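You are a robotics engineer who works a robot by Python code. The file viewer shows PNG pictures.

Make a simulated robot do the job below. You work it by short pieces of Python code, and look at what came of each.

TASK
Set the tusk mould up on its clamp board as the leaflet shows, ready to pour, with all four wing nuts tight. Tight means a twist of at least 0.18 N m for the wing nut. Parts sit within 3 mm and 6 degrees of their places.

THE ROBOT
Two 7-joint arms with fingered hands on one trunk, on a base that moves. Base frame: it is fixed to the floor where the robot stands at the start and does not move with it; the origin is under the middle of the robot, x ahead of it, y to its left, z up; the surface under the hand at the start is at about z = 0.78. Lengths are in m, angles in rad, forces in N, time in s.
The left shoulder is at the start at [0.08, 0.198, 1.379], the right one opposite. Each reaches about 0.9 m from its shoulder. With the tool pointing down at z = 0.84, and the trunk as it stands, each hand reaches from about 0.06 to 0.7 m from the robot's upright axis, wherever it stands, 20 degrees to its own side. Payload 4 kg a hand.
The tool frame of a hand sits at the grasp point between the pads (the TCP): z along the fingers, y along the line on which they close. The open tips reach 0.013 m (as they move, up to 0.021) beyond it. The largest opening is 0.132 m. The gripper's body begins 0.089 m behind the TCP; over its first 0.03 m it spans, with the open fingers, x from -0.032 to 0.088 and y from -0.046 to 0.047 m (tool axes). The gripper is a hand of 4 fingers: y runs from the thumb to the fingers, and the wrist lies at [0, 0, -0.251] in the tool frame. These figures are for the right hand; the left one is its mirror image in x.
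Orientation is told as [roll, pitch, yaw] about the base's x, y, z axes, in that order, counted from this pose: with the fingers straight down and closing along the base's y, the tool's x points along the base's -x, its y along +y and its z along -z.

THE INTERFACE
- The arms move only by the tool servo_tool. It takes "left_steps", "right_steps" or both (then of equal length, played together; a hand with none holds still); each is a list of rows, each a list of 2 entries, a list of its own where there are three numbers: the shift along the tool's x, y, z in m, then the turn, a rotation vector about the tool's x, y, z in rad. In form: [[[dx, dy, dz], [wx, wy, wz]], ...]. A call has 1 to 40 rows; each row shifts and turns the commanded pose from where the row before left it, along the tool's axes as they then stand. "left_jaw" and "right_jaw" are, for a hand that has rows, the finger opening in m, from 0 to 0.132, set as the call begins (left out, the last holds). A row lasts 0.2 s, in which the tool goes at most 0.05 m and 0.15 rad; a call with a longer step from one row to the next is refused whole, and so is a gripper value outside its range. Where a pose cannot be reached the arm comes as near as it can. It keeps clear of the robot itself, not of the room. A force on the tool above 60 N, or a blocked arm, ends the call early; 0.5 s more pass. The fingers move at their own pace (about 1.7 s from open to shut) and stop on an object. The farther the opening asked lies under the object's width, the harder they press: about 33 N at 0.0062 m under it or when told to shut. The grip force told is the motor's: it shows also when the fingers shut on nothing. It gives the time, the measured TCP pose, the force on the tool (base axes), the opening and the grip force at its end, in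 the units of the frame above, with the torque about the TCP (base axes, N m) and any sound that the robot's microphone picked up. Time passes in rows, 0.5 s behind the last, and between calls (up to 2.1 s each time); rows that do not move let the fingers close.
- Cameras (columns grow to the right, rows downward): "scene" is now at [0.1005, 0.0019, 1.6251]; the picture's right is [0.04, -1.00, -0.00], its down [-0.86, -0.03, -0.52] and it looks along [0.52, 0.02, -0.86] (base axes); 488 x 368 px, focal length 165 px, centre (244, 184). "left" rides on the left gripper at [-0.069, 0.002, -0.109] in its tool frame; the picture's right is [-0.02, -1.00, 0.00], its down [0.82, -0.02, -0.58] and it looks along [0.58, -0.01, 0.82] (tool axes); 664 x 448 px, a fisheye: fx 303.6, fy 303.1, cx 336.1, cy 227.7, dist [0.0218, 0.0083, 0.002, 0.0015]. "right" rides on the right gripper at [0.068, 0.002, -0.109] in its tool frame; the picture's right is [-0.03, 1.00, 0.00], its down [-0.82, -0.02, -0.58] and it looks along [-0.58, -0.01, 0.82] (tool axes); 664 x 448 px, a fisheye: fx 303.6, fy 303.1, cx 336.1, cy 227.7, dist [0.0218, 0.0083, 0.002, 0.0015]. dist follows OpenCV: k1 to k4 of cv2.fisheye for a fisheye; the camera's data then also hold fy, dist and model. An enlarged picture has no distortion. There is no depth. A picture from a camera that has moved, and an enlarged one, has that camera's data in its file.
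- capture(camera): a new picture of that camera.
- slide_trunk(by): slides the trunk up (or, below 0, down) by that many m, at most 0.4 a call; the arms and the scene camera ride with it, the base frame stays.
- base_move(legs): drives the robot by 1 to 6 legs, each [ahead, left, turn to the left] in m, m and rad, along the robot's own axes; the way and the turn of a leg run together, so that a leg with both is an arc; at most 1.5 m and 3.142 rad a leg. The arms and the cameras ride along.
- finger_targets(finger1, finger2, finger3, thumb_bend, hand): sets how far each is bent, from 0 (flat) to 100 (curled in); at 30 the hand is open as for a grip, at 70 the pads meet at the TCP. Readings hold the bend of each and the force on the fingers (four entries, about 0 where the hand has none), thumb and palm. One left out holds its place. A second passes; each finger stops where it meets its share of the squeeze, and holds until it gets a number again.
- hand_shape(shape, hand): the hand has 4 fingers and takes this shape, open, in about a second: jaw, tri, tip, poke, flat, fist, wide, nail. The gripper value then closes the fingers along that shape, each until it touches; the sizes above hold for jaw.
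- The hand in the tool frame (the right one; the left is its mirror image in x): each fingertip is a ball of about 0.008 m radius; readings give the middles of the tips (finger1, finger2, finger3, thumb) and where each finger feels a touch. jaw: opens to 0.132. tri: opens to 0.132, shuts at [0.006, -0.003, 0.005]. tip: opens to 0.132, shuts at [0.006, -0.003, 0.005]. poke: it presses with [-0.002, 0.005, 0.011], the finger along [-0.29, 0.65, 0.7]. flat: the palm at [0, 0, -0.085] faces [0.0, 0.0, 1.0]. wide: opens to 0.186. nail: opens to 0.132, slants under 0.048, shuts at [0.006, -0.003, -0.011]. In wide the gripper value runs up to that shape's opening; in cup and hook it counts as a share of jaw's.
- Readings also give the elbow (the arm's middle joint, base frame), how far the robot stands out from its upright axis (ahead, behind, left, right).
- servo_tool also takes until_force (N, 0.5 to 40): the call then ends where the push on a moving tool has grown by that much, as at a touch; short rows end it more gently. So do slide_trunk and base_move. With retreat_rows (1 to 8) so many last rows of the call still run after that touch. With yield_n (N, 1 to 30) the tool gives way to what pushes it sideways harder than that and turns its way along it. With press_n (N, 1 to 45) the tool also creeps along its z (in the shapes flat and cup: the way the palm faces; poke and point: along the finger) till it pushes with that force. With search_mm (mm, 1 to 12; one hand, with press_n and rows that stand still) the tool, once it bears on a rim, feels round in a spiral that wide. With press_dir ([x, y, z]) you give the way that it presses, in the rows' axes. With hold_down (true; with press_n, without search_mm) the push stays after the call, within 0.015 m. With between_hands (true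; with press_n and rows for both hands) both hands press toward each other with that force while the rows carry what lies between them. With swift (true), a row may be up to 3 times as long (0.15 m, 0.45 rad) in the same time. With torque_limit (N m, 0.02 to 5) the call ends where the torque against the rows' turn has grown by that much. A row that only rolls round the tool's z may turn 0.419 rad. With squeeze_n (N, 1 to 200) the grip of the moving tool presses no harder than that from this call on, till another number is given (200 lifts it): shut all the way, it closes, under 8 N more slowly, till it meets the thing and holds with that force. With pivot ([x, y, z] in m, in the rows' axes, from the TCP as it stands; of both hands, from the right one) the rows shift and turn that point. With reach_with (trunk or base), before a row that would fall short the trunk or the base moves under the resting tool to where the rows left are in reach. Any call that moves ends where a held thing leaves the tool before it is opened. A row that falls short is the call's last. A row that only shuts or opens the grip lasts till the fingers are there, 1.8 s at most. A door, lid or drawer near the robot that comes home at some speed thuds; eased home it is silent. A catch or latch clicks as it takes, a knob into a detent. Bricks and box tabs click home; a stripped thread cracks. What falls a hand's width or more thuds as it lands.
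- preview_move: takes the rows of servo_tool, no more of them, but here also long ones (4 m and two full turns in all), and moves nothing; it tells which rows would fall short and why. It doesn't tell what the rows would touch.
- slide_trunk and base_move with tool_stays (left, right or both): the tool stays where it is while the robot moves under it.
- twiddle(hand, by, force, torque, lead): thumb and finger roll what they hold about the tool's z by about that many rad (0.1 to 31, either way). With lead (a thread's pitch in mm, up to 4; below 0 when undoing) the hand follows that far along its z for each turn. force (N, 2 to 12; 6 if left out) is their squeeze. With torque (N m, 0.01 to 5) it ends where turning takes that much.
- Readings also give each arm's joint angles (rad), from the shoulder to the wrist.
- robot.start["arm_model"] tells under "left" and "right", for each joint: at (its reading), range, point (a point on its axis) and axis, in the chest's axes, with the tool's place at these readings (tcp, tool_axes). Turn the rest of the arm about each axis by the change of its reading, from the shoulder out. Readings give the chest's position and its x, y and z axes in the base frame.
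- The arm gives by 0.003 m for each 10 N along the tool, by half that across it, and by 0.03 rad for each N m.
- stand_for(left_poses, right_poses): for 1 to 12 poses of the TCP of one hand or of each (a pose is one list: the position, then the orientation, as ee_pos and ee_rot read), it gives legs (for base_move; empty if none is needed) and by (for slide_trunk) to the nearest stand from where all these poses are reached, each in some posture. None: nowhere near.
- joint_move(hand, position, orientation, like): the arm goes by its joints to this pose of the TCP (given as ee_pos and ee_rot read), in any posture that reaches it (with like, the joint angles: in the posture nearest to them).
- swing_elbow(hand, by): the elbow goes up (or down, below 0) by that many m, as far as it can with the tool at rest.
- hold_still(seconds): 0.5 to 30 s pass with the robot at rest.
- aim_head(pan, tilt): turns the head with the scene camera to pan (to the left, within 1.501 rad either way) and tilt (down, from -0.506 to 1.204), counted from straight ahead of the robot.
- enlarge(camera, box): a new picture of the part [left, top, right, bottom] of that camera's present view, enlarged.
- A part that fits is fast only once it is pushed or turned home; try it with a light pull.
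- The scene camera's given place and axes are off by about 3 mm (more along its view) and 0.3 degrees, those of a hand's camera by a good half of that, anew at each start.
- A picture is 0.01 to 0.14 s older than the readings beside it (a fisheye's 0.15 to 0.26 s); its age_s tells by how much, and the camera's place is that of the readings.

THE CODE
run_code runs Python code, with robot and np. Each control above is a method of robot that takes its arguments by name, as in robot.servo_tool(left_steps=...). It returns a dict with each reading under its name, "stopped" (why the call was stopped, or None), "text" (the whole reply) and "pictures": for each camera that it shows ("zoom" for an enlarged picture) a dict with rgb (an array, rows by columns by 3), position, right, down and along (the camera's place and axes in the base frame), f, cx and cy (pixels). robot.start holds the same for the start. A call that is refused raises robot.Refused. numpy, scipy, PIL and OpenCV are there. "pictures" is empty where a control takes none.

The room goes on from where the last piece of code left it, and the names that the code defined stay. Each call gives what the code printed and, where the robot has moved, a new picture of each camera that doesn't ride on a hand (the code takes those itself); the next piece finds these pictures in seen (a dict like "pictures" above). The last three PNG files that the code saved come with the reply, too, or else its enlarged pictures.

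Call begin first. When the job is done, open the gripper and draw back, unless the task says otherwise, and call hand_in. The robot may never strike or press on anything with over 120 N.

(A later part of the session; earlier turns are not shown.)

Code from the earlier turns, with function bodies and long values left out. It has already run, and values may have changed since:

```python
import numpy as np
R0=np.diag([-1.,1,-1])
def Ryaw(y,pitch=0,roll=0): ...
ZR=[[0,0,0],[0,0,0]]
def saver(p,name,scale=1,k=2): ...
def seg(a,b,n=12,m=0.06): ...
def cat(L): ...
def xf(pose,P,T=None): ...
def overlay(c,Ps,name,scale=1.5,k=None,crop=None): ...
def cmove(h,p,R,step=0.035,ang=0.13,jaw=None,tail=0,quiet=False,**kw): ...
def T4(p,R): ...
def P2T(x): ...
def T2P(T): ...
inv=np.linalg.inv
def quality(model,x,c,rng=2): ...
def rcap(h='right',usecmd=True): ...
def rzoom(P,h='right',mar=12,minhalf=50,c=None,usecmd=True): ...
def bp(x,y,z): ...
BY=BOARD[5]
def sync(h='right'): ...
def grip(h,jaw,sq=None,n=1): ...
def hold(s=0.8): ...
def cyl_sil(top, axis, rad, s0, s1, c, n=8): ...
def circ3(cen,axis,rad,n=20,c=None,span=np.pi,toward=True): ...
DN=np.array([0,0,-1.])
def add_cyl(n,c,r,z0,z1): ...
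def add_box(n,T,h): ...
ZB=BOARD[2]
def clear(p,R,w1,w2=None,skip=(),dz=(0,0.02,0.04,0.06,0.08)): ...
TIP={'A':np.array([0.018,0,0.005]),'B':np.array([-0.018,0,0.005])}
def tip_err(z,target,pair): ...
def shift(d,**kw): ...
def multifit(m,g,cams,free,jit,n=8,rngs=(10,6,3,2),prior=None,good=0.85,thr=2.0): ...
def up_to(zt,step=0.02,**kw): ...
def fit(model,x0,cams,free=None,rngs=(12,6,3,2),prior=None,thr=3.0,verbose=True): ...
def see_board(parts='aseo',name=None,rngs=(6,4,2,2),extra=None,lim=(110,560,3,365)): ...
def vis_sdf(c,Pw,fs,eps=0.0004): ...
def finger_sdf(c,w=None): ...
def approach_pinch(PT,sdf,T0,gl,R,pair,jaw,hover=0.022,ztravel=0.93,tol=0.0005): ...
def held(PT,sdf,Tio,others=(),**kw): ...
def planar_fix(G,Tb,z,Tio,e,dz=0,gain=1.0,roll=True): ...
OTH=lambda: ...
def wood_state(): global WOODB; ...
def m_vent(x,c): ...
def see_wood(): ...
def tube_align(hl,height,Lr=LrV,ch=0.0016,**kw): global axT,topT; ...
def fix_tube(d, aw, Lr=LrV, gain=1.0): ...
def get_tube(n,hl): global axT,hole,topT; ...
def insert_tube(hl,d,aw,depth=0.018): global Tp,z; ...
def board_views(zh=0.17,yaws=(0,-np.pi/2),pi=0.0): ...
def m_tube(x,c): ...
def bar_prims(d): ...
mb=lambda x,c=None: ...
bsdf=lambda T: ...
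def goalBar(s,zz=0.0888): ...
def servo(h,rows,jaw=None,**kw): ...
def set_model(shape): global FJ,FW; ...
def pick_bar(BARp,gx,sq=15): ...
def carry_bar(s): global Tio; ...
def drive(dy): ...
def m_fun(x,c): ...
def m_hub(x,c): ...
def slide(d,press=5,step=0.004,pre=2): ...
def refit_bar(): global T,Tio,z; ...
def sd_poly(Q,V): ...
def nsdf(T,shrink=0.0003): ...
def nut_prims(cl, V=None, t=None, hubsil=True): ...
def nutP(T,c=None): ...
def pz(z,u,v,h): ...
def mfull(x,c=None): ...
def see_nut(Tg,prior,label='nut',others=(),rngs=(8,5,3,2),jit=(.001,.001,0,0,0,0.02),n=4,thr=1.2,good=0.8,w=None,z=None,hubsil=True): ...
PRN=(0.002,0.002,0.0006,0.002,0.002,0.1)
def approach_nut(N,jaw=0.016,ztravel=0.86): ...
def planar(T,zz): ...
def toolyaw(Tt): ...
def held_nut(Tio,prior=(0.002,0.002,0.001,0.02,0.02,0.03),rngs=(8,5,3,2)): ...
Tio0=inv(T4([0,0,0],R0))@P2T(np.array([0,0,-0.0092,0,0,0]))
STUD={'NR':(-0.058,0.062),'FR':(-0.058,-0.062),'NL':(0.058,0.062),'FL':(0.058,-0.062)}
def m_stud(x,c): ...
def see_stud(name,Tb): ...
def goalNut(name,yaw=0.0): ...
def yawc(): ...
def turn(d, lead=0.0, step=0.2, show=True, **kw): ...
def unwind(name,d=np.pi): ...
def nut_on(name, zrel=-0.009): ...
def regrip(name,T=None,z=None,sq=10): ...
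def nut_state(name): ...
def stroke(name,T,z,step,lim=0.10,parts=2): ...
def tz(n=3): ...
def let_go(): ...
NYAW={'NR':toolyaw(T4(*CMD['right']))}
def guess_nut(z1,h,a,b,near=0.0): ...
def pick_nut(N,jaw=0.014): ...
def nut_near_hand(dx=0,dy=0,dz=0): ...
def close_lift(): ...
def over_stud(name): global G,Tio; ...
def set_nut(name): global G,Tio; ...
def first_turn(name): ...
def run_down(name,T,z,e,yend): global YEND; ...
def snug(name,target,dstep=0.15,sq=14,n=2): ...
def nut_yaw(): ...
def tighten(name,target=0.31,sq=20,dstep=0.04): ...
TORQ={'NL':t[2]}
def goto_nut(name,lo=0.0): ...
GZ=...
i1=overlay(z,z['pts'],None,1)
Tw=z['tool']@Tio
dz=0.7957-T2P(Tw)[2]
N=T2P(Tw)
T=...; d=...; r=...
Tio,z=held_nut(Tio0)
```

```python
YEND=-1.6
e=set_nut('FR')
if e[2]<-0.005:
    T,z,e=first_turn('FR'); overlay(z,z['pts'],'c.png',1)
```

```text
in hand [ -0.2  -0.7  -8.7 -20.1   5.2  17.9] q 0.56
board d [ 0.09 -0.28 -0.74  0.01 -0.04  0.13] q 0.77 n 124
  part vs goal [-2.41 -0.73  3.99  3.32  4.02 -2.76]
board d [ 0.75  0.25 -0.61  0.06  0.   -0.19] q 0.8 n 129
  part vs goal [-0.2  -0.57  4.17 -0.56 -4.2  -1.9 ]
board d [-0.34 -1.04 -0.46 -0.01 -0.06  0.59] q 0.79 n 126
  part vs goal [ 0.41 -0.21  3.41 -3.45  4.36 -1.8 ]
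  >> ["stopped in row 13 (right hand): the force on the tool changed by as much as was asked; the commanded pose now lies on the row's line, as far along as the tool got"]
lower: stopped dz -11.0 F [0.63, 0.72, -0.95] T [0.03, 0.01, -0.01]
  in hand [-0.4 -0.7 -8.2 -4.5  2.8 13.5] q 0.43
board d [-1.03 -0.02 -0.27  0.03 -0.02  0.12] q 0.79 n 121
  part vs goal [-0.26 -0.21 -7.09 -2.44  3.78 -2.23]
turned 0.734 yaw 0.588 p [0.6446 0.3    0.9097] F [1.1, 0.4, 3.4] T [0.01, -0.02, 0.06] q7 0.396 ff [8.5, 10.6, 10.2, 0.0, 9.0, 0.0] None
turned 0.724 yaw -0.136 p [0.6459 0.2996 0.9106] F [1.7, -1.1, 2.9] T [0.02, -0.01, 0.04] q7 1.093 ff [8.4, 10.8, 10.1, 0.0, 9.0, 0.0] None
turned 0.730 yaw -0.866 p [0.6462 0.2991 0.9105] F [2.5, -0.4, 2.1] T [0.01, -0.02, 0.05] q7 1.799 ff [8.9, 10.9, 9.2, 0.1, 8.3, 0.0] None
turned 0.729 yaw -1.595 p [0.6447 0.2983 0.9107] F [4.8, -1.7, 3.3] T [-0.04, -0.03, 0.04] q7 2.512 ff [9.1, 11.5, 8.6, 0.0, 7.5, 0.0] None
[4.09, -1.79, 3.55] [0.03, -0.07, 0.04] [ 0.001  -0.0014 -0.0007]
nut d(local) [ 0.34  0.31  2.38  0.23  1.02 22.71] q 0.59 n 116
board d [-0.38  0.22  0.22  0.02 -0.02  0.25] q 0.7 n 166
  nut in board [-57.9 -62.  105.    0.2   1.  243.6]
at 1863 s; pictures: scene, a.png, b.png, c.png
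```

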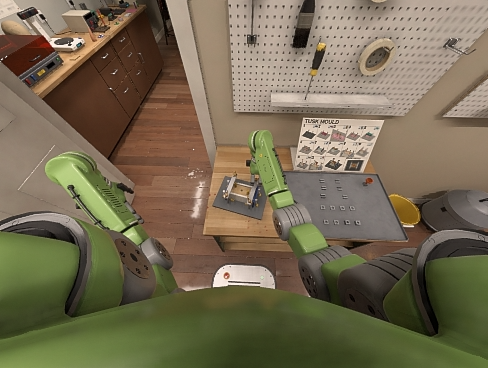

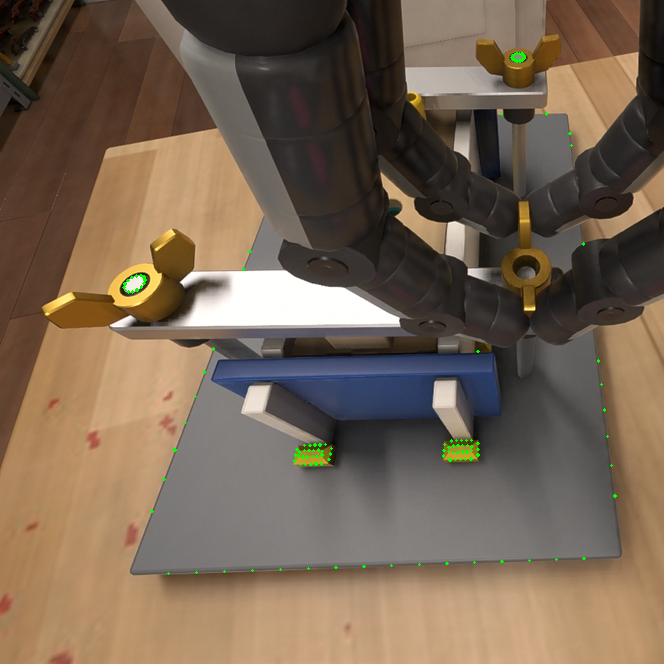

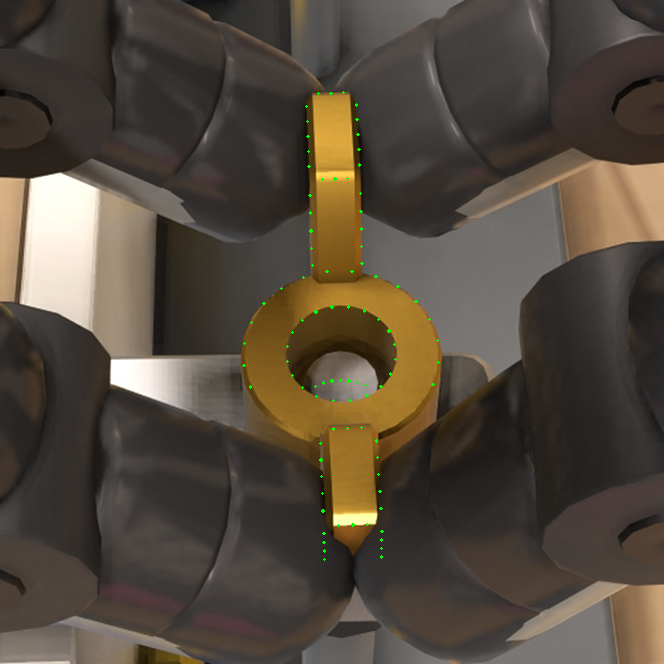

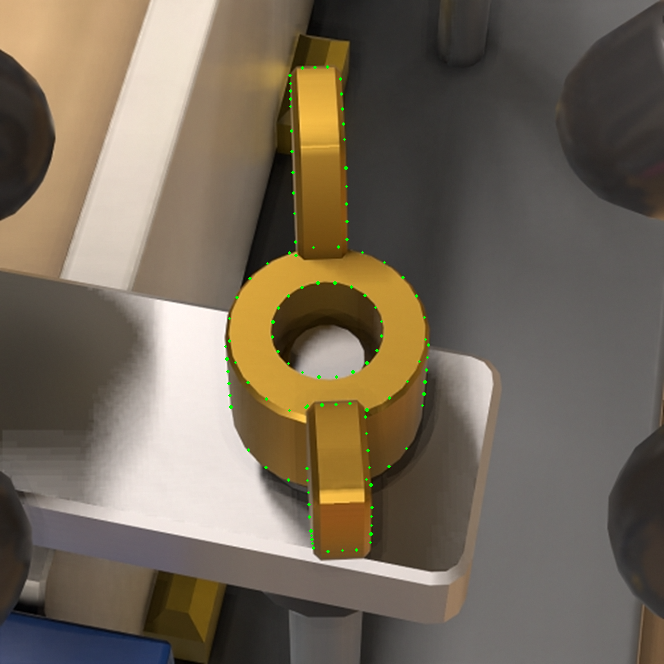

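```python
ok=run_down('FR',T,z,e,-1.6)
assert ok
t=tighten('FR',0.30,dstep=0.1); TORQ['FR']=t[2]
```

```text
nut d(local) [0.48 0.5  0.01 0.84 0.82 0.18] q 0.61 n 116
  regrip: off [ 0.1 -0.2  0.5] 0.0 F [1.43, -0.34, -0.33] T [-0.01, -0.02, -0.01] ff [9.4, 8.9, 10.2, 0.1, 9.7, 0.0] w 0.0
turned 3.166 yaw -1.602 p [0.6443 0.2995 0.9098] F [-0.1, -3.2, 0.1] T [0.03, -0.01, 0.04] q7 2.513 ff [9.8, 10.0, 9.2, 0.0, 10.2, 0.1] None
nut d(local) [-0.43  1.07  0.73  0.38  0.99 16.55] q 0.59 n 116
board d [-1.11 -0.52  0.61  0.01 -0.    0.02] q 0.71 n 170
  nut in board [-57.9 -62.  104.5   0.4   1.  236. ]
nut d(local) [-0.04  0.7  -0.14  1.51  1.05 -0.56] q 0.54 n 116
  regrip: off [ 0.  -0.5  0.4] -0.001 F [3.56, 0.09, -0.02] T [0.02, -0.05, 0.01] ff [8.1, 8.0, 9.9, 0.1, 9.5, 0.1] w 0.0
turned 3.163 yaw -1.603 p [0.6441 0.2985 0.9082] F [-3.1, -2.4, 1.7] T [0.0, 0.03, 0.04] q7 2.508 ff [8.6, 9.4, 10.0, 0.0, 10.7, 0.0] None
nut d(local) [ 0.04 -0.14  0.75  0.94  1.25 12.  ] q 0.61 n 109
board d [-0.02 -0.4  -0.3   0.08  0.04  0.1 ] q 0.71 n 168
  nut in board [-57.6 -62.  103.4   0.9   1.2 228.8]
nut d(local) [ 0.09  0.51 -0.59  1.46  1.19 -0.97] q 0.66 n 116
  regrip: off [-0.4 -0.5 -0.1] -0.001 F [0.49, 0.24, 0.52] T [-0.05, 0.02, 0.05] ff [9.2, 9.0, 8.1, 0.0, 10.0, 0.0] w 0.0
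turned 3.150 yaw -1.600 p [0.6461 0.2985 0.9078] F [0.4, -1.6, 2.4] T [0.03, -0.01, 0.01] q7 2.512 ff [9.8, 9.6, 8.7, 0.1, 10.5, 0.0] None
nut d(local) [ 0.04 -0.2   0.89 -0.18  0.9  -9.14] q 0.68 n 109
board d [ 0.14 -0.09  0.17  0.   -0.06  0.29] q 0.75 n 171
  nut in board [-57.9 -62.  103.1  -0.2   1.  210.4]
nut d(local) [ 0.64  0.   -0.5   0.23  0.82 -8.07] q 0.68 n 109
  regrip: off [-0.2 -0.1  0. ] -0.008 F [2.36, 0.68, -0.17] T [-0.03, -0.03, 0.04] ff [9.2, 8.8, 8.9, 0.0, 11.4, 0.1] w 0.0
turned 3.135 yaw -1.604 p [0.6439 0.2984 0.9073] F [1.0, -3.0, 0.8] T [0.04, 0.0, 0.02] q7 2.519 ff [10.5, 9.5, 8.0, 0.1, 11.1, 0.0] None
nut d(local) [  0.85   1.15   0.09   0.     1.28 -34.44] q 0.49 n 116
board d [-1.16  0.49 -0.23 -0.03 -0.04  0.26] q 0.74 n 170
  nut in board [-57.6 -61.9 102.2   0.    1.3 189.1]
nut d(local) [ 0.47  1.   -0.46  0.78  1.23  2.62] q 0.67 n 116
  regrip: off [-0.2 -0.7  0. ] 0.003 F [-1.56, 0.37, 0.05] T [-0.01, 0.02, 0.0] ff [9.7, 9.1, 8.9, 0.0, 8.2, 0.0] w 0.0008
turned 3.112 yaw -1.603 p [0.6459 0.2979 0.9062] F [1.1, -4.3, 2.0] T [-0.03, 0.02, 0.03] q7 2.52 ff [9.1, 10.5, 9.1, 0.0, 9.1, 0.0] None
nut d(local) [ 0.34  0.51  0.14  0.6   1.24 26.08] q 0.49 n 109
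board d [-0.6   0.03 -0.07  0.06  0.   -0.06] q 0.75 n 173
  nut in board [-57.7 -62.  101.8   0.5   1.3 250.7]
  regrip: off [-0.7 -0.3  0.6] 0.026 F [-0.82, 0.23, -0.13] T [-0.01, 0.0, 0.0] ff [8.9, 9.2, 8.3, 0.0, 9.2, 0.1] w 0.0002
turned 3.156 yaw -1.609 p [0.6446 0.2988 0.9055] F [1.0, -2.1, 2.3] T [0.03, -0.01, 0.02] q7 2.524 ff [10.5, 9.7, 8.3, 0.0, 10.5, 0.1] None
nut d(local) [ 0.07  0.88  1.87  0.62  1.23 17.04] q 0.64 n 109
board d [-1.03 -0.07  0.37  0.08 -0.   -0.12] q 0.76 n 173
  nut in board [-57.8 -62.1 101.3   0.5   1.3 236.7]
nut d(local) [ 0.26  0.43 -0.25  0.24  0.98  4.74] q 0.6 n 116
  regrip: off [ 0.3 -0.3  0.2] 0.005 F [-0.28, 0.36, -0.4] T [-0.02, 0.01, -0.03] ff [7.8, 9.0, 8.0, 0.0, 8.1, 0.0] w 0.0018
turned 0.785 yaw 0.770 p [0.6446 0.3009 0.9056] F [0.0, 1.4, 2.8] T [-0.02, 0.01, 0.03] q7 0.215 ff [8.4, 9.5, 8.3, 0.0, 8.8, 0.0] None
turned 0.786 yaw -0.016 p [0.6451 0.3    0.9063] F [2.3, 1.5, 1.2] T [0.03, 0.07, 0.04] q7 0.976 ff [8.6, 9.5, 8.1, 0.1, 8.9, 0.1] None
turned 0.794 yaw -0.810 p [0.6464 0.2981 0.9047] F [3.0, 0.2, 2.0] T [0.0, 0.03, 0.03] q7 1.745 ff [9.1, 9.8, 7.5, 0.1, 9.0, 0.1] None
turned 0.791 yaw -1.601 p [0.6438 0.2967 0.9044] F [2.5, -0.7, 1.2] T [0.02, -0.01, 0.03] q7 2.525 ff [9.7, 10.0, 7.4, 0.1, 9.1, 0.1] None
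nut d(local) [  0.21   0.08   0.     0.96   0.96 -25.7 ] q 0.53 n 116
board d [-0.16 -0.15 -0.99  0.12 -0.03 -0.9 ] q 0.74 n 174
  nut in board [-57.6 -62.  100.    0.8   1.  195.7]
  regrip: off [-0.3 -0.3  0.5] -0.026 F [-0.68, 0.41, 0.02] T [0.08, -0.02, -0.03] ff [9.8, 9.9, 10.2, 0.0, 8.1, 0.0] w 0.0
  >> ['stopped in row 10 (right hand): the torque grew by the amount asked; the commanded pose is now the measured one']
turned 0.745 yaw 0.797 p [0.6453 0.2999 0.9045] F [1.3, 1.1, 0.5] T [0.04, -0.02, 0.02] q7 0.192 ff [8.4, 10.5, 10.4, 0.0, 8.7, 0.0] stopped in row 10 (right hand): the torque grew by the amount asked; the commanded pose is now the measured one
  in hand [-0.6 -0.1 -7.3  1.3  0.4 10.1] q 0.49
start [0.02  0.005 0.048] yaw 0.809
  in hand [-0.5 -0.  -7.5  3.7  1.7 16.6] q 0.46
0.10 [0.018 0.022 0.088] [-0.9  0.3  0.2] [17.1, 20.7, 18.2, 0.0, 18.8, 0.0] 0.0006 nut yaw 0.718
  in hand [-0.7 -0.1 -7.1  5.7  3.6 17.7] q 0.48
0.19 [ 0.03  -0.028  0.132] [ 3.   0.7 -0.1] [16.5, 20.5, 18.0, 0.0, 19.9, 0.1] 0.0 nut yaw 0.621
  in hand [-1.  -0.1 -6.7  2.3  1.8 19.8] q 0.51
0.29 [ 0.038 -0.012  0.138] [-0.3  0.1 -0. ] [16.7, 21.1, 17.7, 0.1, 19.7, 0.0] 0.0 nut yaw 0.523
  in hand [-1.1 -0.1 -6.5  3.8  3.8 21. ] q 0.52
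0.39 [ 0.012 -0.012  0.165] [2.8 0.5 0. ] [16.2, 21.3, 17.5, 0.0, 20.6, 0.0] 0.0 nut yaw 0.424
  in hand [-1.  -0.2 -6.5  1.4  4.1 23. ] q 0.53
0.49 [0.005 0.01  0.2  ] [ 3.1 -1.  -0.1] [16.1, 21.0, 17.3, 0.0, 21.8, 0.0] 0.0 nut yaw 0.325
  in hand [-1.  -0.1 -6.8  1.5  4.  20.7] q 0.53
0.59 [ 0.025 -0.032  0.215] [ 3.6 -0.1 -0.1] [16.1, 21.6, 17.4, 0.1, 21.3, 0.1] 0.0 nut yaw 0.225
  in hand [-1.2 -0.1 -6.6  1.4  2.4 26.4] q 0.53
0.69 [ 0.015 -0.04   0.265] [ 3.7 -0.1  0.1] [16.3, 21.8, 16.7, 0.0, 22.0, 0.1] 0.0 nut yaw 0.131
  in hand [-1.  -0.1 -6.5  3.   3.8 33. ] q 0.54
0.79 [ 0.03  -0.05   0.255] [ 3.2  0.  -0.1] [16.0, 22.4, 16.8, 0.1, 21.8, 0.0] 0.0 nut yaw 0.037
  in hand [-1.1 -0.4 -6.6  0.2  1.7 49.5] q 0.54
0.89 [0.005 0.008 0.295] [ 0.1 -2.1  0.1] [15.4, 22.4, 17.1, 0.1, 23.0, 0.0] 0.0 nut yaw -0.045
  in hand [-0.9 -0.2 -6.8  0.2  6.8 53.2] q 0.48
0.99 [ 0.038 -0.032  0.325] [ 3.1 -1.5  0. ] [15.7, 22.8, 16.4, 0.0, 23.2, 0.1] 0.0004 nut yaw -0.143
at 1995 s; pictures: scene, a.png
```

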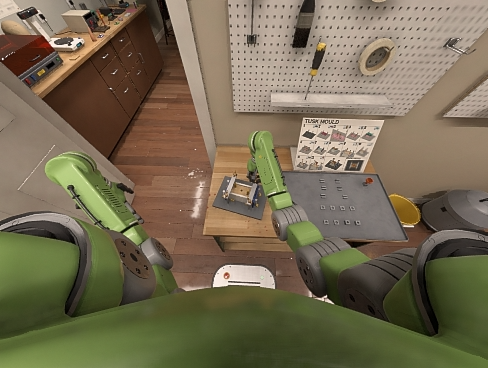

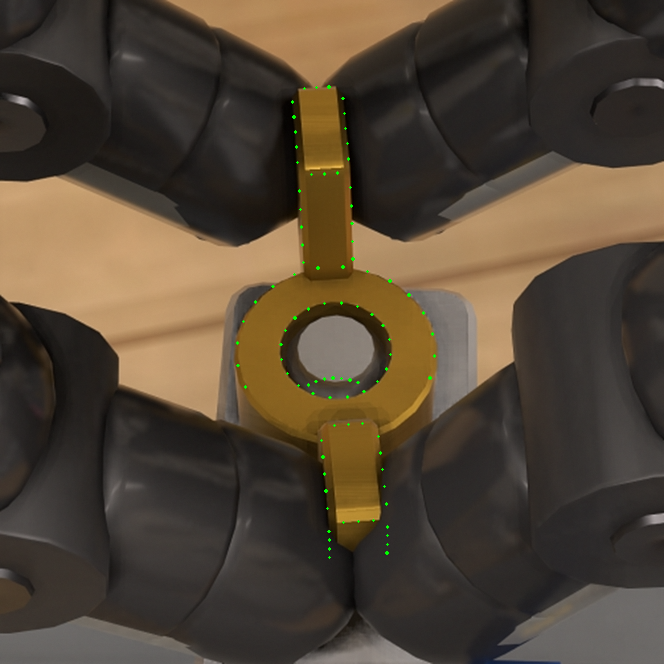

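```python
servo('right',[ZR],jaw=0.03); hold(0.5); sync(); T,z,e=nut_state('FR'); NYAW['FR']=T2P(T)[5]; up_to(0.95,step=0.012)
add_cyl('nutFR',bp(*STUD['FR'],0)[:2],0.008,ZB+0.089,ZB+0.101)
T=goto_nut('NR')
t=tighten('NR',0.30,dstep=0.1); TORQ['NR']=t[2]
```

```text
nut d(local) [-0.06  0.39  1.92  0.73  0.24 76.31] q 0.59 n 116
board d [ 0.04  0.42 -0.43  0.02  0.   -0.  ] q 0.97 n 71
  nut in board [  -58.    -62.    100.9     0.7     0.2 -1450.4]
nut d(local) [-0.67  0.03 -0.18  0.08  0.11 60.89] q 0.6 n 113
nut d(local) [ 0.37  0.44 -0.41  0.57 -0.48 60.53] q 0.55 n 116
board d [-0.13  0.53  0.06  0.   -0.05 -0.11] q 0.76 n 79
  nut in board [ -57.9   61.8  100.3    0.5   -0.4 -766.4]
nut d(local) [-0.3   0.23 -0.38  0.62  0.8   4.38] q 0.66 n 109
  regrip: off [-0.2  0.3  0.1] 0.004 F [0.47, -0.71, -0.07] T [0.0, 0.03, 0.02] ff [12.3, 11.9, 11.3, 0.0, 13.9, 0.0] w 0.0003
  in hand [-0.2  0.7 -8.   4.3  0.5 13.2] q 0.42
start [-0.023  0.025  0.062] yaw 0.567
  in hand [-0.6  0.7 -7.6  2.1  5.2 19.4] q 0.47
0.10 [-0.05   0.048  0.122] [-0.4 -2.5 -0.1] [17.2, 18.1, 16.3, 0.0, 21.1, 0.1] 0.0003 nut yaw 0.477
  in hand [-0.6  0.5 -7.6  7.7  2.5 44.3] q 0.39
0.20 [-0.02  0.01  0.15] [-0.4 -2.3 -0.1] [16.8, 18.6, 16.3, 0.0, 21.2, 0.0] 0.0003 nut yaw 0.400
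  in hand [-0.8  0.6 -7.2 -0.   3.9 32.4] q 0.53
0.30 [-0.02   0.042  0.18 ] [ 0.2 -2.2  0.1] [16.7, 18.5, 16.0, 0.0, 21.5, 0.1] 0.0003 nut yaw 0.288
  in hand [-0.8  0.5 -7.2  0.3  2.4 37.6] q 0.54
0.39 [-0.003  0.03   0.205] [-0.1 -2.4  0. ] [16.0, 19.1, 15.4, 0.0, 22.0, 0.0] 0.0003 nut yaw 0.196
  in hand [-0.6  0.5 -7.6  7.1  4.1 53.5] q 0.38
0.49 [-0.012  0.07   0.242] [-0.2 -2.3 -0.1] [15.8, 19.4, 14.9, 0.1, 22.4, 0.1] 0.0003 nut yaw 0.111
  in hand [-0.9  0.5 -7.3  0.1  3.2 44.8] q 0.49
0.59 [-0.015  0.028  0.293] [-0.2 -2.8  0.1] [15.6, 19.1, 14.6, 0.1, 23.0, 0.0] 0.0003 nut yaw 0.004
  in hand [-0.8  0.4 -7.5 -0.8  1.9 50. ] q 0.53
0.69 [-0.017  0.06   0.303] [ 0.1 -2.8  0. ] [15.3, 19.7, 14.5, 0.1, 23.3, 0.1] 0.0003 nut yaw -0.091
at 2034 s; pictures: scene, a.png
```

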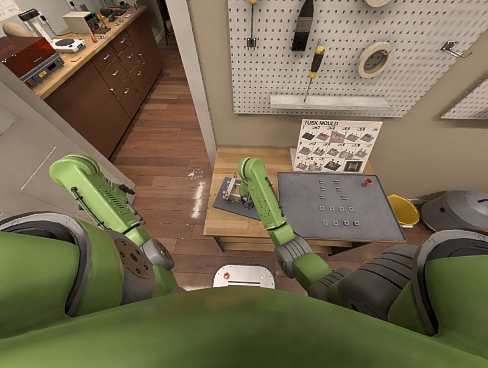

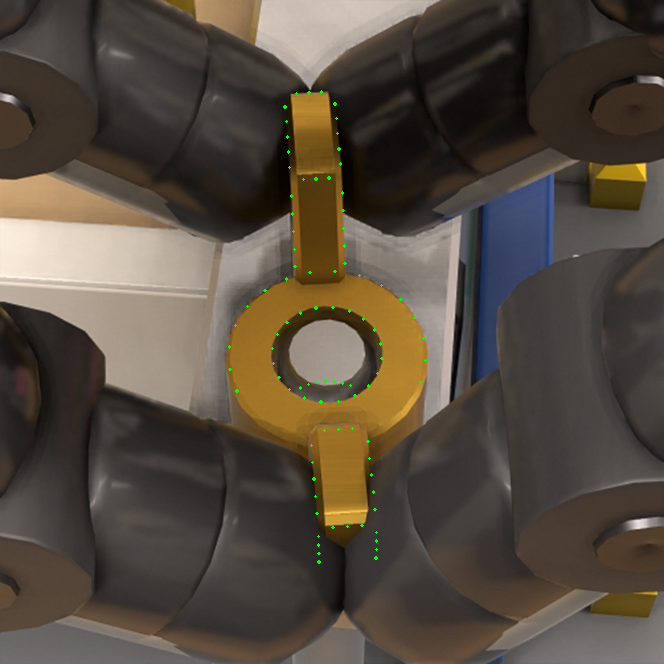

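```python
servo('right',[ZR],jaw=0.03); hold(0.5); sync(); T,z,e=nut_state('NR'); NYAW['NR']=T2P(T)[5]; up_to(0.96,step=0.012)
for n in STUD: add_box('nut'+n,P2T(np.r_[bp(*STUD[n],0.0995),0,0,NYAW[n]]),[.0196,.003,.0105]); add_cyl('nuth'+n,bp(*STUD[n],0)[:2],0.008,ZB+0.089,ZB+0.101)
R=Ryaw(BY); cam_t=np.array([0.068,0.002,-0.109])
p=bp(0.0007,0,0.06)-R@np.array([0.060,0.002,0]); p[2]=0.935
print(clear(p,R,0.09))
cmove('right',[p[0],p[1],0.96],R,jaw=0.09,quiet=True); cmove('right',p,R,step=0.01,quiet=True,until_force=3); hold(0.8)
Tb,zb=see_board(); z=rzoom(bp(0.0007,0,0.056)[None],minhalf=40); saver(z,'a.png'); saver(rcap(),'b.png',1.5)
print(TORQ,NYAW)
```

```text
nut d(local) [-0.08  0.46 -0.3   0.57  0.49 69.96] q 0.61 n 116
board d [ 0.08  0.39 -0.19  0.01 -0.04 -0.64] q 0.67 n 83
  nut in board [  -58.     62.1   101.1     0.5     0.5 -1401.9]
(np.float64(18.2), 'nutFL', 'A2')
board d [-0.52  0.01 -0.29 -0.    0.    0.08] q 0.97 n 36
{'NL': np.float64(0.31), 'FL': np.float64(0.315), 'FR': np.float64(0.325), 'NR': np.float64(0.30250000000000005)} {'NR': np.float64(-0.08079666075397189), 'FL': np.float64(-0.17238344767324001), 'NL': np.float64(-0.1504381737294845), 'FR': np.float64(-0.12868342350364365)}
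at 2042 s; pictures: scene, a.png, b.png
```

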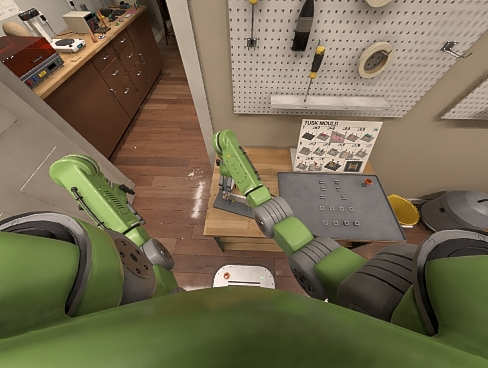

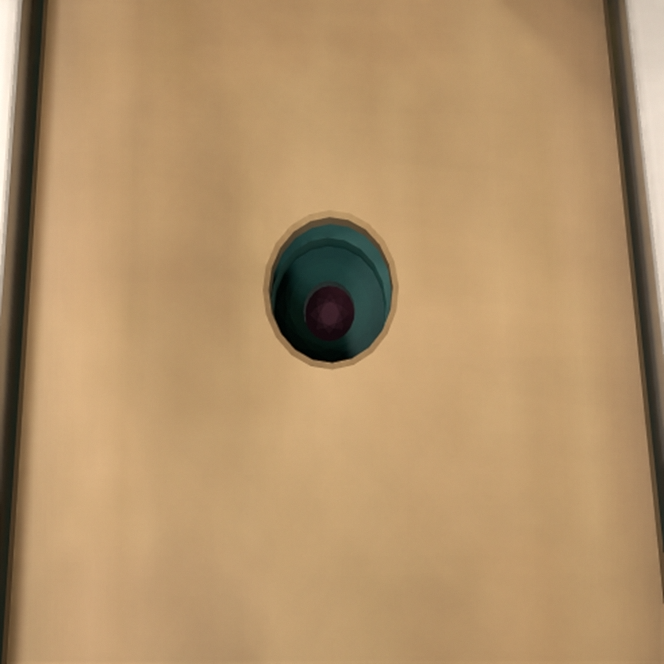

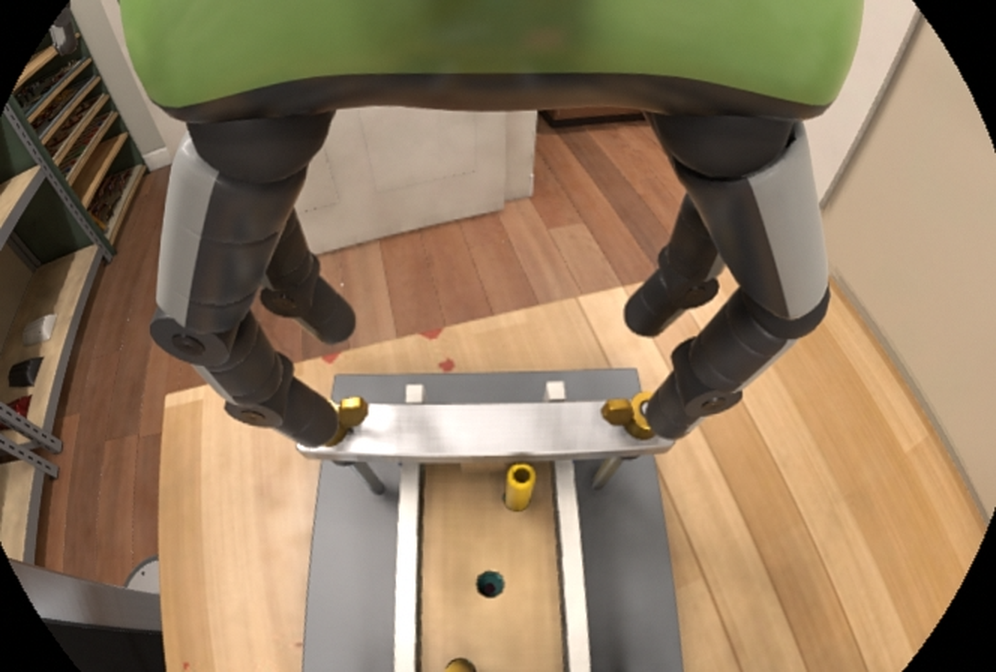

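```python
def bpx(u,v,h): 
    P=pz(z,u,v,(Tb@np.r_[0,0,h,1])[2]); return (inv(Tb)@np.r_[P,1])[:3]*1e3
print('wood outer',bpx(330,211,0.0595),bpx(330,369,0.0595),bpx(264,290,0.0595),bpx(398,290,0.0595))
print('wood inner',bpx(330,217,0.059),bpx(330,362,0.059),bpx(269,290,0.059),bpx(393,290,0.059))
print('wood bottom far',bpx(330,224,0.0535),'teal chamfer far',bpx(330,238,0.0533),bpx(330,245,0.0528),'sides',bpx(274,305,0.0528),bpx(387,305,0.0528))
print('gate',bpx(330,285,0.0443),bpx(330,341,0.0443),bpx(305,313,0.0443),bpx(354,313,0.0443))
cmove('right',[0.58,0.10,0.97],Ryaw(0.0),jaw=0.07,quiet=True) if up_to(0.97) else None
drive(0.03)
FT=np.array([0.7143,-0.3383,0.8338])
cmove('right',[0.62,-0.338,0.93],Ryaw(0.0),quiet=True); cmove('right',[0.635,-0.338,0.83],Ryaw(0.0,-0.35),step=0.015,ang=0.08,quiet=True); hold(0.8)
z1=rzoom(np.array([FT,FT-[0,0,0.05]]),mar=14,minhalf=50); saver(z1,'a.png'); saver(rcap(),'b.png',1.5)
```

```text
wood outer [ 7.4909 -0.5725 59.5   ] [-4.6992 -0.3052 59.5   ] [ 1.4122  5.5396 59.5   ] [ 1.1141 -6.5911 59.5   ]
wood inner [ 7.053  -0.5592 59.    ] [-4.1655 -0.3133 59.    ] [ 1.4309  5.1042 59.    ] [ 1.1544 -6.1504 59.    ]
wood bottom far [ 6.9635 -0.5171 53.5   ] teal chamfer far [ 5.8297 -0.4908 53.3   ] [ 5.2962 -0.4754 52.8   ] sides [ 0.5966  4.856  52.8   ] [ 0.3378 -5.6874 52.8   ]
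gate [ 2.5785 -0.3538 44.3   ] [-2.0243 -0.2529 44.3   ] [ 0.3193  2.1242 44.3   ] [ 0.2026 -2.6329 44.3   ]
base [0.0934, 0.0317, 0.009] right [ 0.5826 -0.2057  0.9688] left [0.4195 0.4844 1.01  ]
at 2054 s; pictures: scene, a.png, b.png
```

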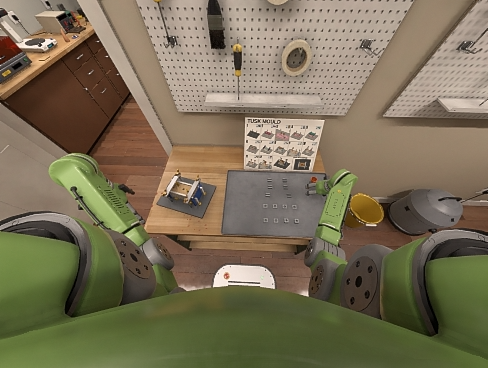

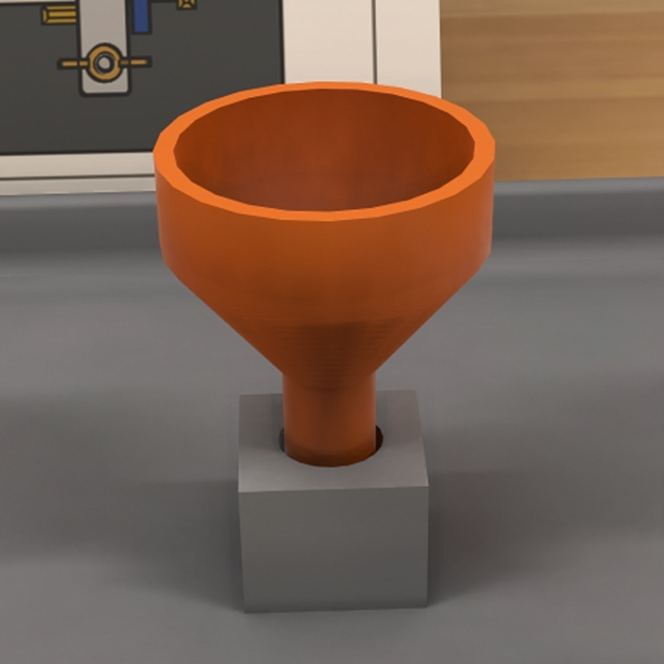

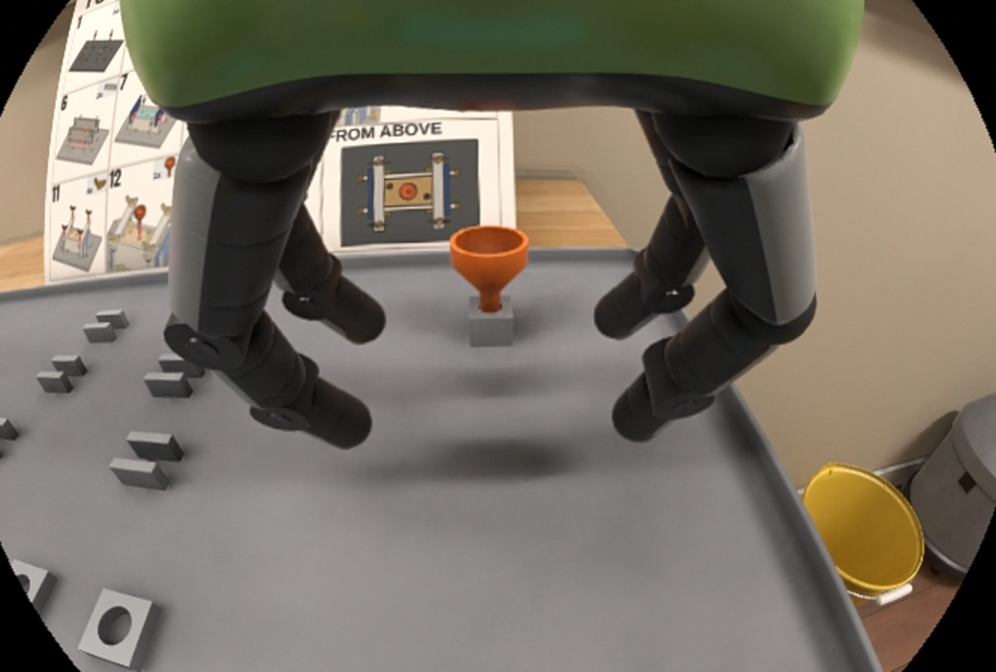

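```python
def fun_prims(cl,D,stem=(0.030,0.034)):
    Ro,Ri,hb,hc,rs=D; cc={'position':cl}; o=np.zeros(3)
    L=[circ3(o,DN,Ro,36,cc),circ3(o,DN,Ri,36,cc),cyl_sil(o,DN,Ro,0.001,hb-0.001,cc,7)]
    if stem: L.append(cyl_sil(o,DN,rs,*stem,cc,8))
    # cone outline
    ap=np.array([0,0,-(hb+(hc-hb)*Ro/(Ro-rs))]); k=(Ro-rs)/(hc-hb); v=cl-ap; rho=np.hypot(*v[:2]); ca=k*v[2]/rho
    if abs(ca)<0.97:
        for sg in(-1,1):
            a=np.arctan2(v[1],v[0])+sg*np.arccos(ca); u=np.array([np.cos(a),np.sin(a),0]); L.append(seg(u*Ro-[0,0,hb],u*rs-[0,0,hc],8,0.1))
    return cat(L)
x0=np.r_[FT,0,0,0,0.017,0.015,0.011,0.026,0.005]
cl=z1['position']-FT
mF=lambda x,c=None: xf(x[:6],*fun_prims(cl,x[6:],(0.029,0.035)))
x=fit(mF,x0,[z1],free=[0,1,2,3,4,6,7,8,9,10],rngs=(14,8,5,3,2),prior=[.0007,.002,.001,.03,.03,1,.002,.002,.003,.003,.001],thr=1.5)
print(np.round(x*1e3,2),quality(mF,x,z1)); overlay(z1,mF(x)[0],'a.png',1.3); FD=x[6:].copy(); FP=x[:6].copy()
```

```text
fit n 97 of 118 med px 0.22 x [ 0.7141 -0.3381  0.8329  0.0003  0.0279  0.      0.0172  0.017   0.0108  0.0255  0.0051]
[ 714.09 -338.15  832.93    0.26   27.92    0.     17.16   16.95   10.79   25.5     5.05] 0.635593220338983
at 2054 s; pictures: a.png
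```

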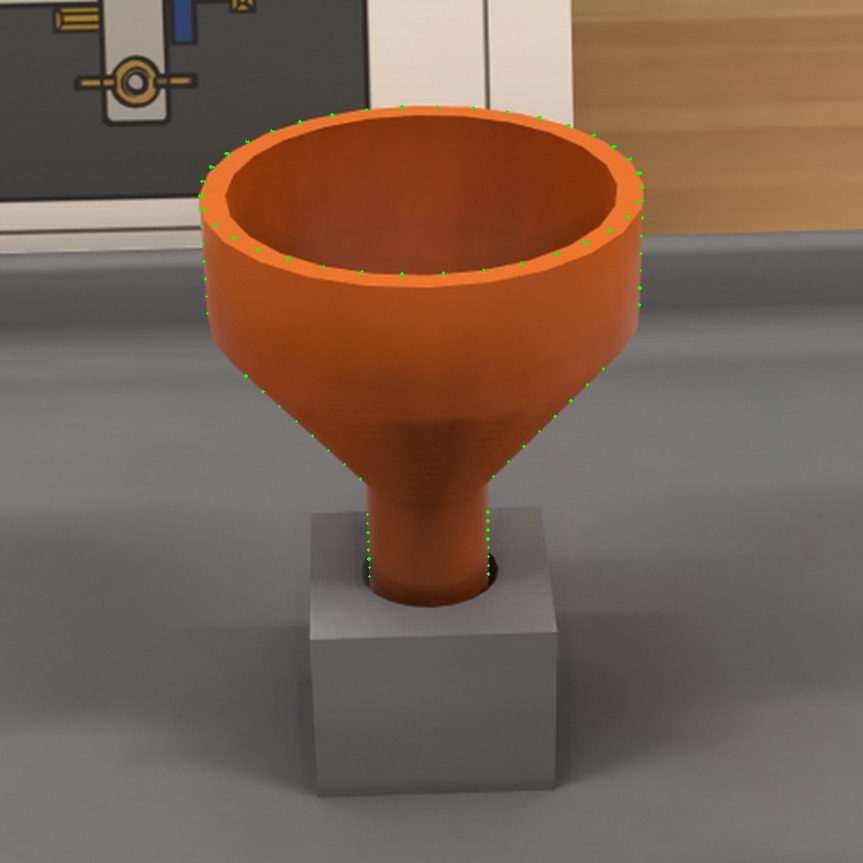

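```python
x0=np.r_[FT+[0,0,-0.0008],0,0,0,0.017,0.015,0.0108,0.0255,0.005]
x=fit(mF,x0,[z1],free=[0,1,2,3,4,6,7,8,9,10],rngs=(6,4,3,2),prior=[.0007,.002,.001,.03,.03,1,.0003,.0003,.003,.003,.001],thr=1.5)
print(np.round(x*1e3,2),quality(mF,x,z1)); overlay(z1,mF(x)[0],'b.png',1); FD=x[6:].copy(); FP=x[:6].copy()
def fsdf(T):
    def f(P):
        Q=(P-T[:3,3])@T[:3,:3]; r=np.hypot(Q[:,0],Q[:,1]); ro=np.interp(-Q[:,2],[0,FD[2],FD[3],0.05],[FD[0],FD[0],FD[4],FD[4]])
        return np.maximum(np.maximum(r-ro,ro-0.002-r),np.abs(Q[:,2]+0.025)-0.025)+0.0005
    return f
def see_fun(Tg,prior,rngs=(8,5,3,2),jit=(.0007,.0007,.0003,0,0,0),n=4,stem=(0.029,0.035),label='funnel'):
    c=rcap(); P,T=fun_prims((inv(Tg)@np.r_[c['position'],1])[:3],FD,stem); Pw=xf(T2P(Tg),P)
    ok=vis_sdf(c,Pw,[fsdf(Tg),finger_sdf(c)]); z=rzoom(Pw[ok],c=c,mar=8,minhalf=55); m=lambda x,c=None: xf(T2P(Tg@P2T(x)),P[ok],T[ok])
    x,q=multifit(m,np.zeros(6),[z],range(5),jit,rngs=rngs,prior=prior,n=n,good=0.8,thr=1.2); z['pts']=m(x)[0]
    print(label,'d(local)',np.round(x*1e3,2),'q',round(q,2),'n',ok.sum()); return Tg@P2T(x),z,q
PRF=(.002,.002,.0008,.02,.02,1)
cmove('right',[0.64,-0.338,0.88],Ryaw(0.0),jaw=0.036,step=0.015,quiet=True)
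R=Ryaw(0.0); p=FP[:3]+[0,0,-0.005]-R@TIP['M']; cmove('right',[p[0],p[1],0.88],R,step=0.02,quiet=True); cmove('right',p+[0,0,0.022],R,step=0.01,quiet=True); hold(0.8)
T,z,q=see_fun(P2T(FP),PRF); print(T2P(T), tip_err(z,(T@np.r_[0,0,-0.005,1])[:3],'M')*1e3); overlay(z,z['pts'],'a.png',1)
```

```text
fit n 93 of 118 med px 0.19 x [ 0.7142 -0.3381  0.8329  0.0002  0.0291  0.      0.0172  0.0149  0.0108  0.0255  0.0051]
[ 714.22 -338.14  832.86    0.16   29.1     0.     17.17   14.92   10.79   25.5     5.05] 0.6271186440677966
funnel d(local) [-0.89  0.12  1.52  8.64 -1.22  0.  ] q 0.19 n 86
[ 0.7134 -0.338   0.8344  0.0088  0.0279 -0.    ] [ -1.4213  -0.6905 -19.8941]
at 2058 s; pictures: scene, b.png, a.png
```

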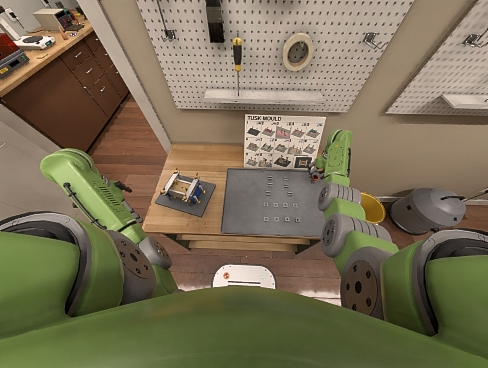

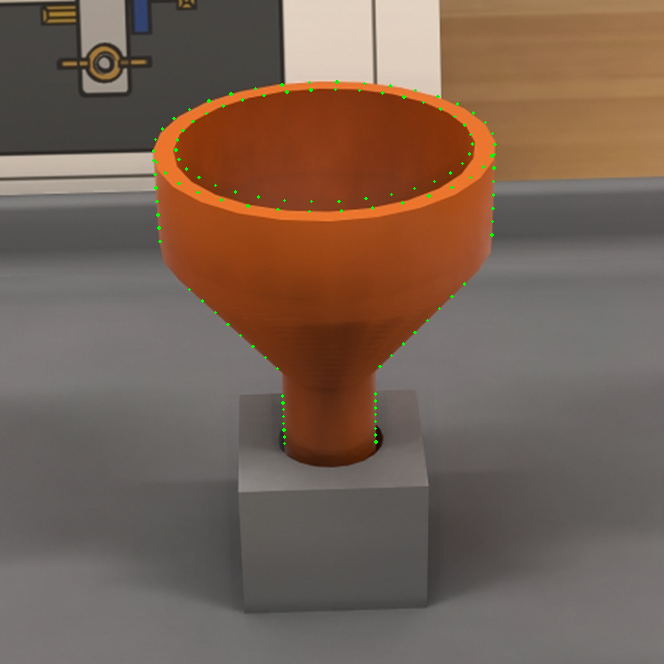

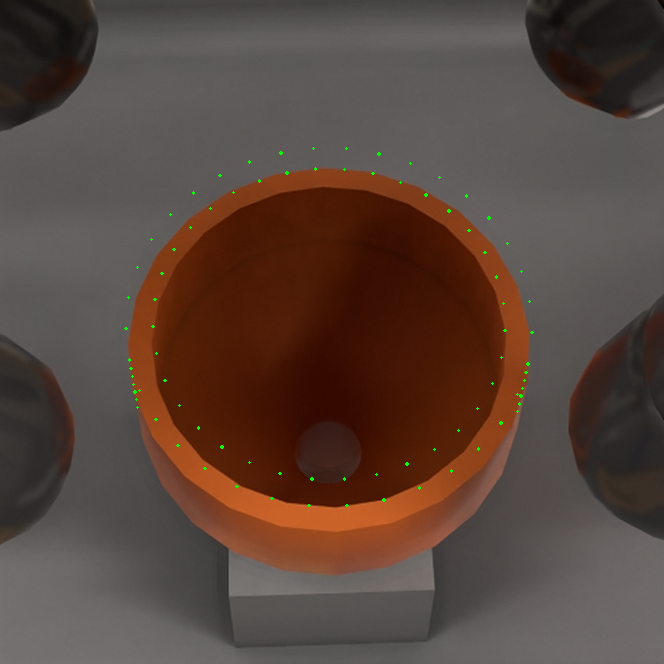

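```python
def fun_prims(cl,D,stem=(0.030,0.034)):
    Ro,Ri,hb,hc,rs,rt,ht=D; cc={'position':cl}; o=np.zeros(3)
    L=[circ3(o,DN,Ro,36,cc),circ3(o,DN,Ri,36,cc),cyl_sil(o,DN,Ro,0.001,hb-0.001,cc,7)]
    if stem: L.append(cyl_sil(o,DN,rs,*stem,cc,8))
    if cl[2]/np.hypot(*cl[:2])<0.8:
        ap=np.array([0,0,-(hb+(hc-hb)*Ro/(Ro-rs))]); k=(Ro-rs)/(hc-hb); v=cl-ap; rho=np.hypot(*v[:2]); ca=k*v[2]/rho
        for sg in(-1,1):
            a=np.arctan2(v[1],v[0])+sg*np.arccos(ca); u=np.array([np.cos(a),np.sin(a),0]); L.append(seg(u*Ro-[0,0,hb],u*rs-[0,0,hc],8,0.1))
    else: L+=[circ3(np.array([0,0,-hb]),DN,Ro,14,cc,span=1.3),circ3(np.array([0,0,-ht]),DN,rt,14,cc)]
    return cat(L)
g=pz(z,329,345,0.8338); print(g)
z2=z
mF=lambda x,c: xf(x[:6]+(np.r_[x[13:16],0,0,0] if c is z2 else 0),*fun_prims(c['position']-FT,x[6:13],(0.029,0.035) if c is z1 else None))
x0=np.r_[0.7120,-0.3381,0.8333,0,0,0,0.017,0.015,0.0108,0.0255,0.005,0.003,0.0255,0,0,0]
best=None
for dx in (0,-0.001,0.001):
    x0_=x0.copy(); x0_[0]+=dx
    x=fit(mF,x0_,[z1,z2],free=[0,1,2,3,4,6,7,8,9,10,11,12,13,14,15],rngs=(8,5,3,2),prior=[.002,.002,.001,.02,.02,1,.0003,.0003,.003,.003,.001,.001,.004,.0007,.0007,.0007],thr=1.2,verbose=False)
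    q=(quality(mF,x,z1),quality(mF,x,z2)); print(np.round(x*1e3,2),q)
    if best is None or sum(q)>best[0]: best=(sum(q),x)
x=best[1]; overlay(z1,mF(x,z1)[0],'b.png',1); overlay(z2,mF(x,z2)[0],'a.png',1); FD=x[6:13].copy(); FP=x[:6].copy()
```

```text
[ 0.7108 -0.338   0.8338]
[ 711.86 -338.12  833.43    0.2     0.07    0.     16.97   14.96   10.09   25.06    5.02    3.19   24.13   -0.01    0.14   -0.29] (np.float64(0.9745762711864406), np.float64(0.8859649122807017))
[ 711.7  -338.12  833.5     0.2     0.07    0.     16.96   14.95   10.08   25.04    5.02    3.19   24.1     0.09    0.14   -0.25] (np.float64(0.9745762711864406), np.float64(0.8859649122807017))
[ 712.02 -338.12  833.37    0.19    0.06    0.     16.99   14.97   10.1    25.08    5.02    3.19   24.15   -0.11    0.14   -0.34] (np.float64(0.9745762711864406), np.float64(0.8859649122807017))
at 2058 s; pictures: b.png, a.png
```

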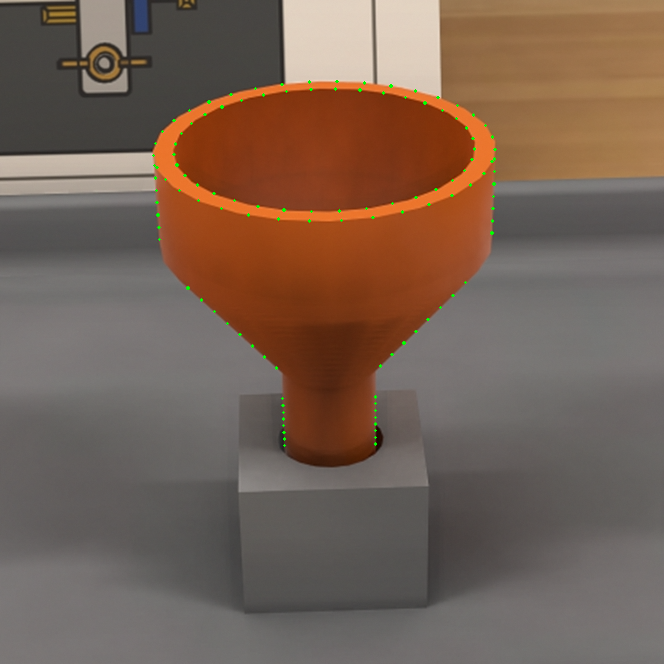

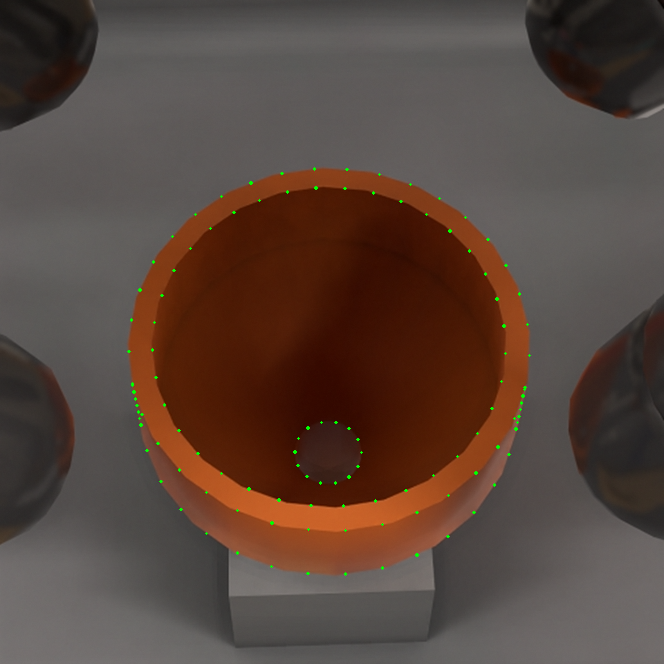

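```python
FP[3:5]=0
for it in range(5):
    T,z,q=see_fun(P2T(FP),PRF,stem=None); d=tip_err(z,(T@np.r_[0,0,-0.0045,1])[:3],'M'); print(d*1e3); assert q>0.6
    if np.abs(d).max()<0.0005 or it==4: break
    r=shift(d*(1 if it==0 else 0.7),step=0.005,until_force=3,quiet=True); hold(0.6); assert not r['stopped']
i0=overlay(z,z['pts'],None,1); Tio=inv(z['tool'])@T
def held_fun(Tio,rngs=(8,5,3,2)):
    T,z,q=see_fun(rcap()['tool']@Tio,(.002,.002,.001,.06,.06,1),stem=None,label='held',rngs=rngs); Tn=inv(z['tool'])@T
    print('  in hand',np.round(T2P(T4([0,0,0],R0)@Tn)*1e3,1)); return Tn,z
grip('right',0.0,7,3); r=hold(0.8); print(r['right_mean force'],r['right_finger forces'],r['right_grip_width'],r.get('right_touch'))
Tio,z=held_fun(Tio); i0.save('a.png'); overlay(z,z['pts'],'b.png',1)
```

```text
funnel d(local) [-0.01  0.14 -0.29  0.78 -0.02  0.  ] q 0.87 n 114
[ -2.8039  -0.6846 -20.6627]
funnel d(local) [-0.4  -0.09 -0.39  0.55 -0.01  0.  ] q 0.76 n 114
[-0.4341 -0.3986 -0.5681]
funnel d(local) [-0.16 -0.5  -0.63  0.66  0.09  0.  ] q 0.76 n 114
[ 0.4012 -0.145   0.2785]
right t 2062.9 p [ 0.7111 -0.3378  0.8326] rpy [0.001 0.    0.   ] F [-0.7, 0.2, 0.4] T [-0.05, -0.01, 0.01] w 0.0099 g 6.9 stop None
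  fingers [6.2, 5.2, 5.9, 0.1, 4.7, 0.1] [[0.0188, 0.0115, 0.0042], [-0.0177, 0.0133, 0.0035], [-0.0183, -0.0121, 0.0045], [0.0191, -0.0097, 0.0034]] [[0.0145, 0.0077, 0.0044], [-0.0141, 0.0101, 0.0042], [-0.0146, -0.0082, 0.0054], [0.0142, -0.0059, 0.0046]]
[0.0, -0.06, 0.3] [6.2, 5.2, 5.8, 0.0, 4.6, 0.0] 0.0099 [[0.0142, 0.0081, 0.0044], [-0.0135, 0.01, 0.0045], [-0.0145, -0.0087, 0.0056], [0.0145, -0.0058, 0.0047]]
held d(local) [ 0.7   1.01  1.12 -2.33 13.09  0.  ] q 0.81 n 68
  in hand [ 1.1  0.9  0.9 -2.4 13.1 -0.5]
at 2064 s; pictures: scene, a.png, b.png
```

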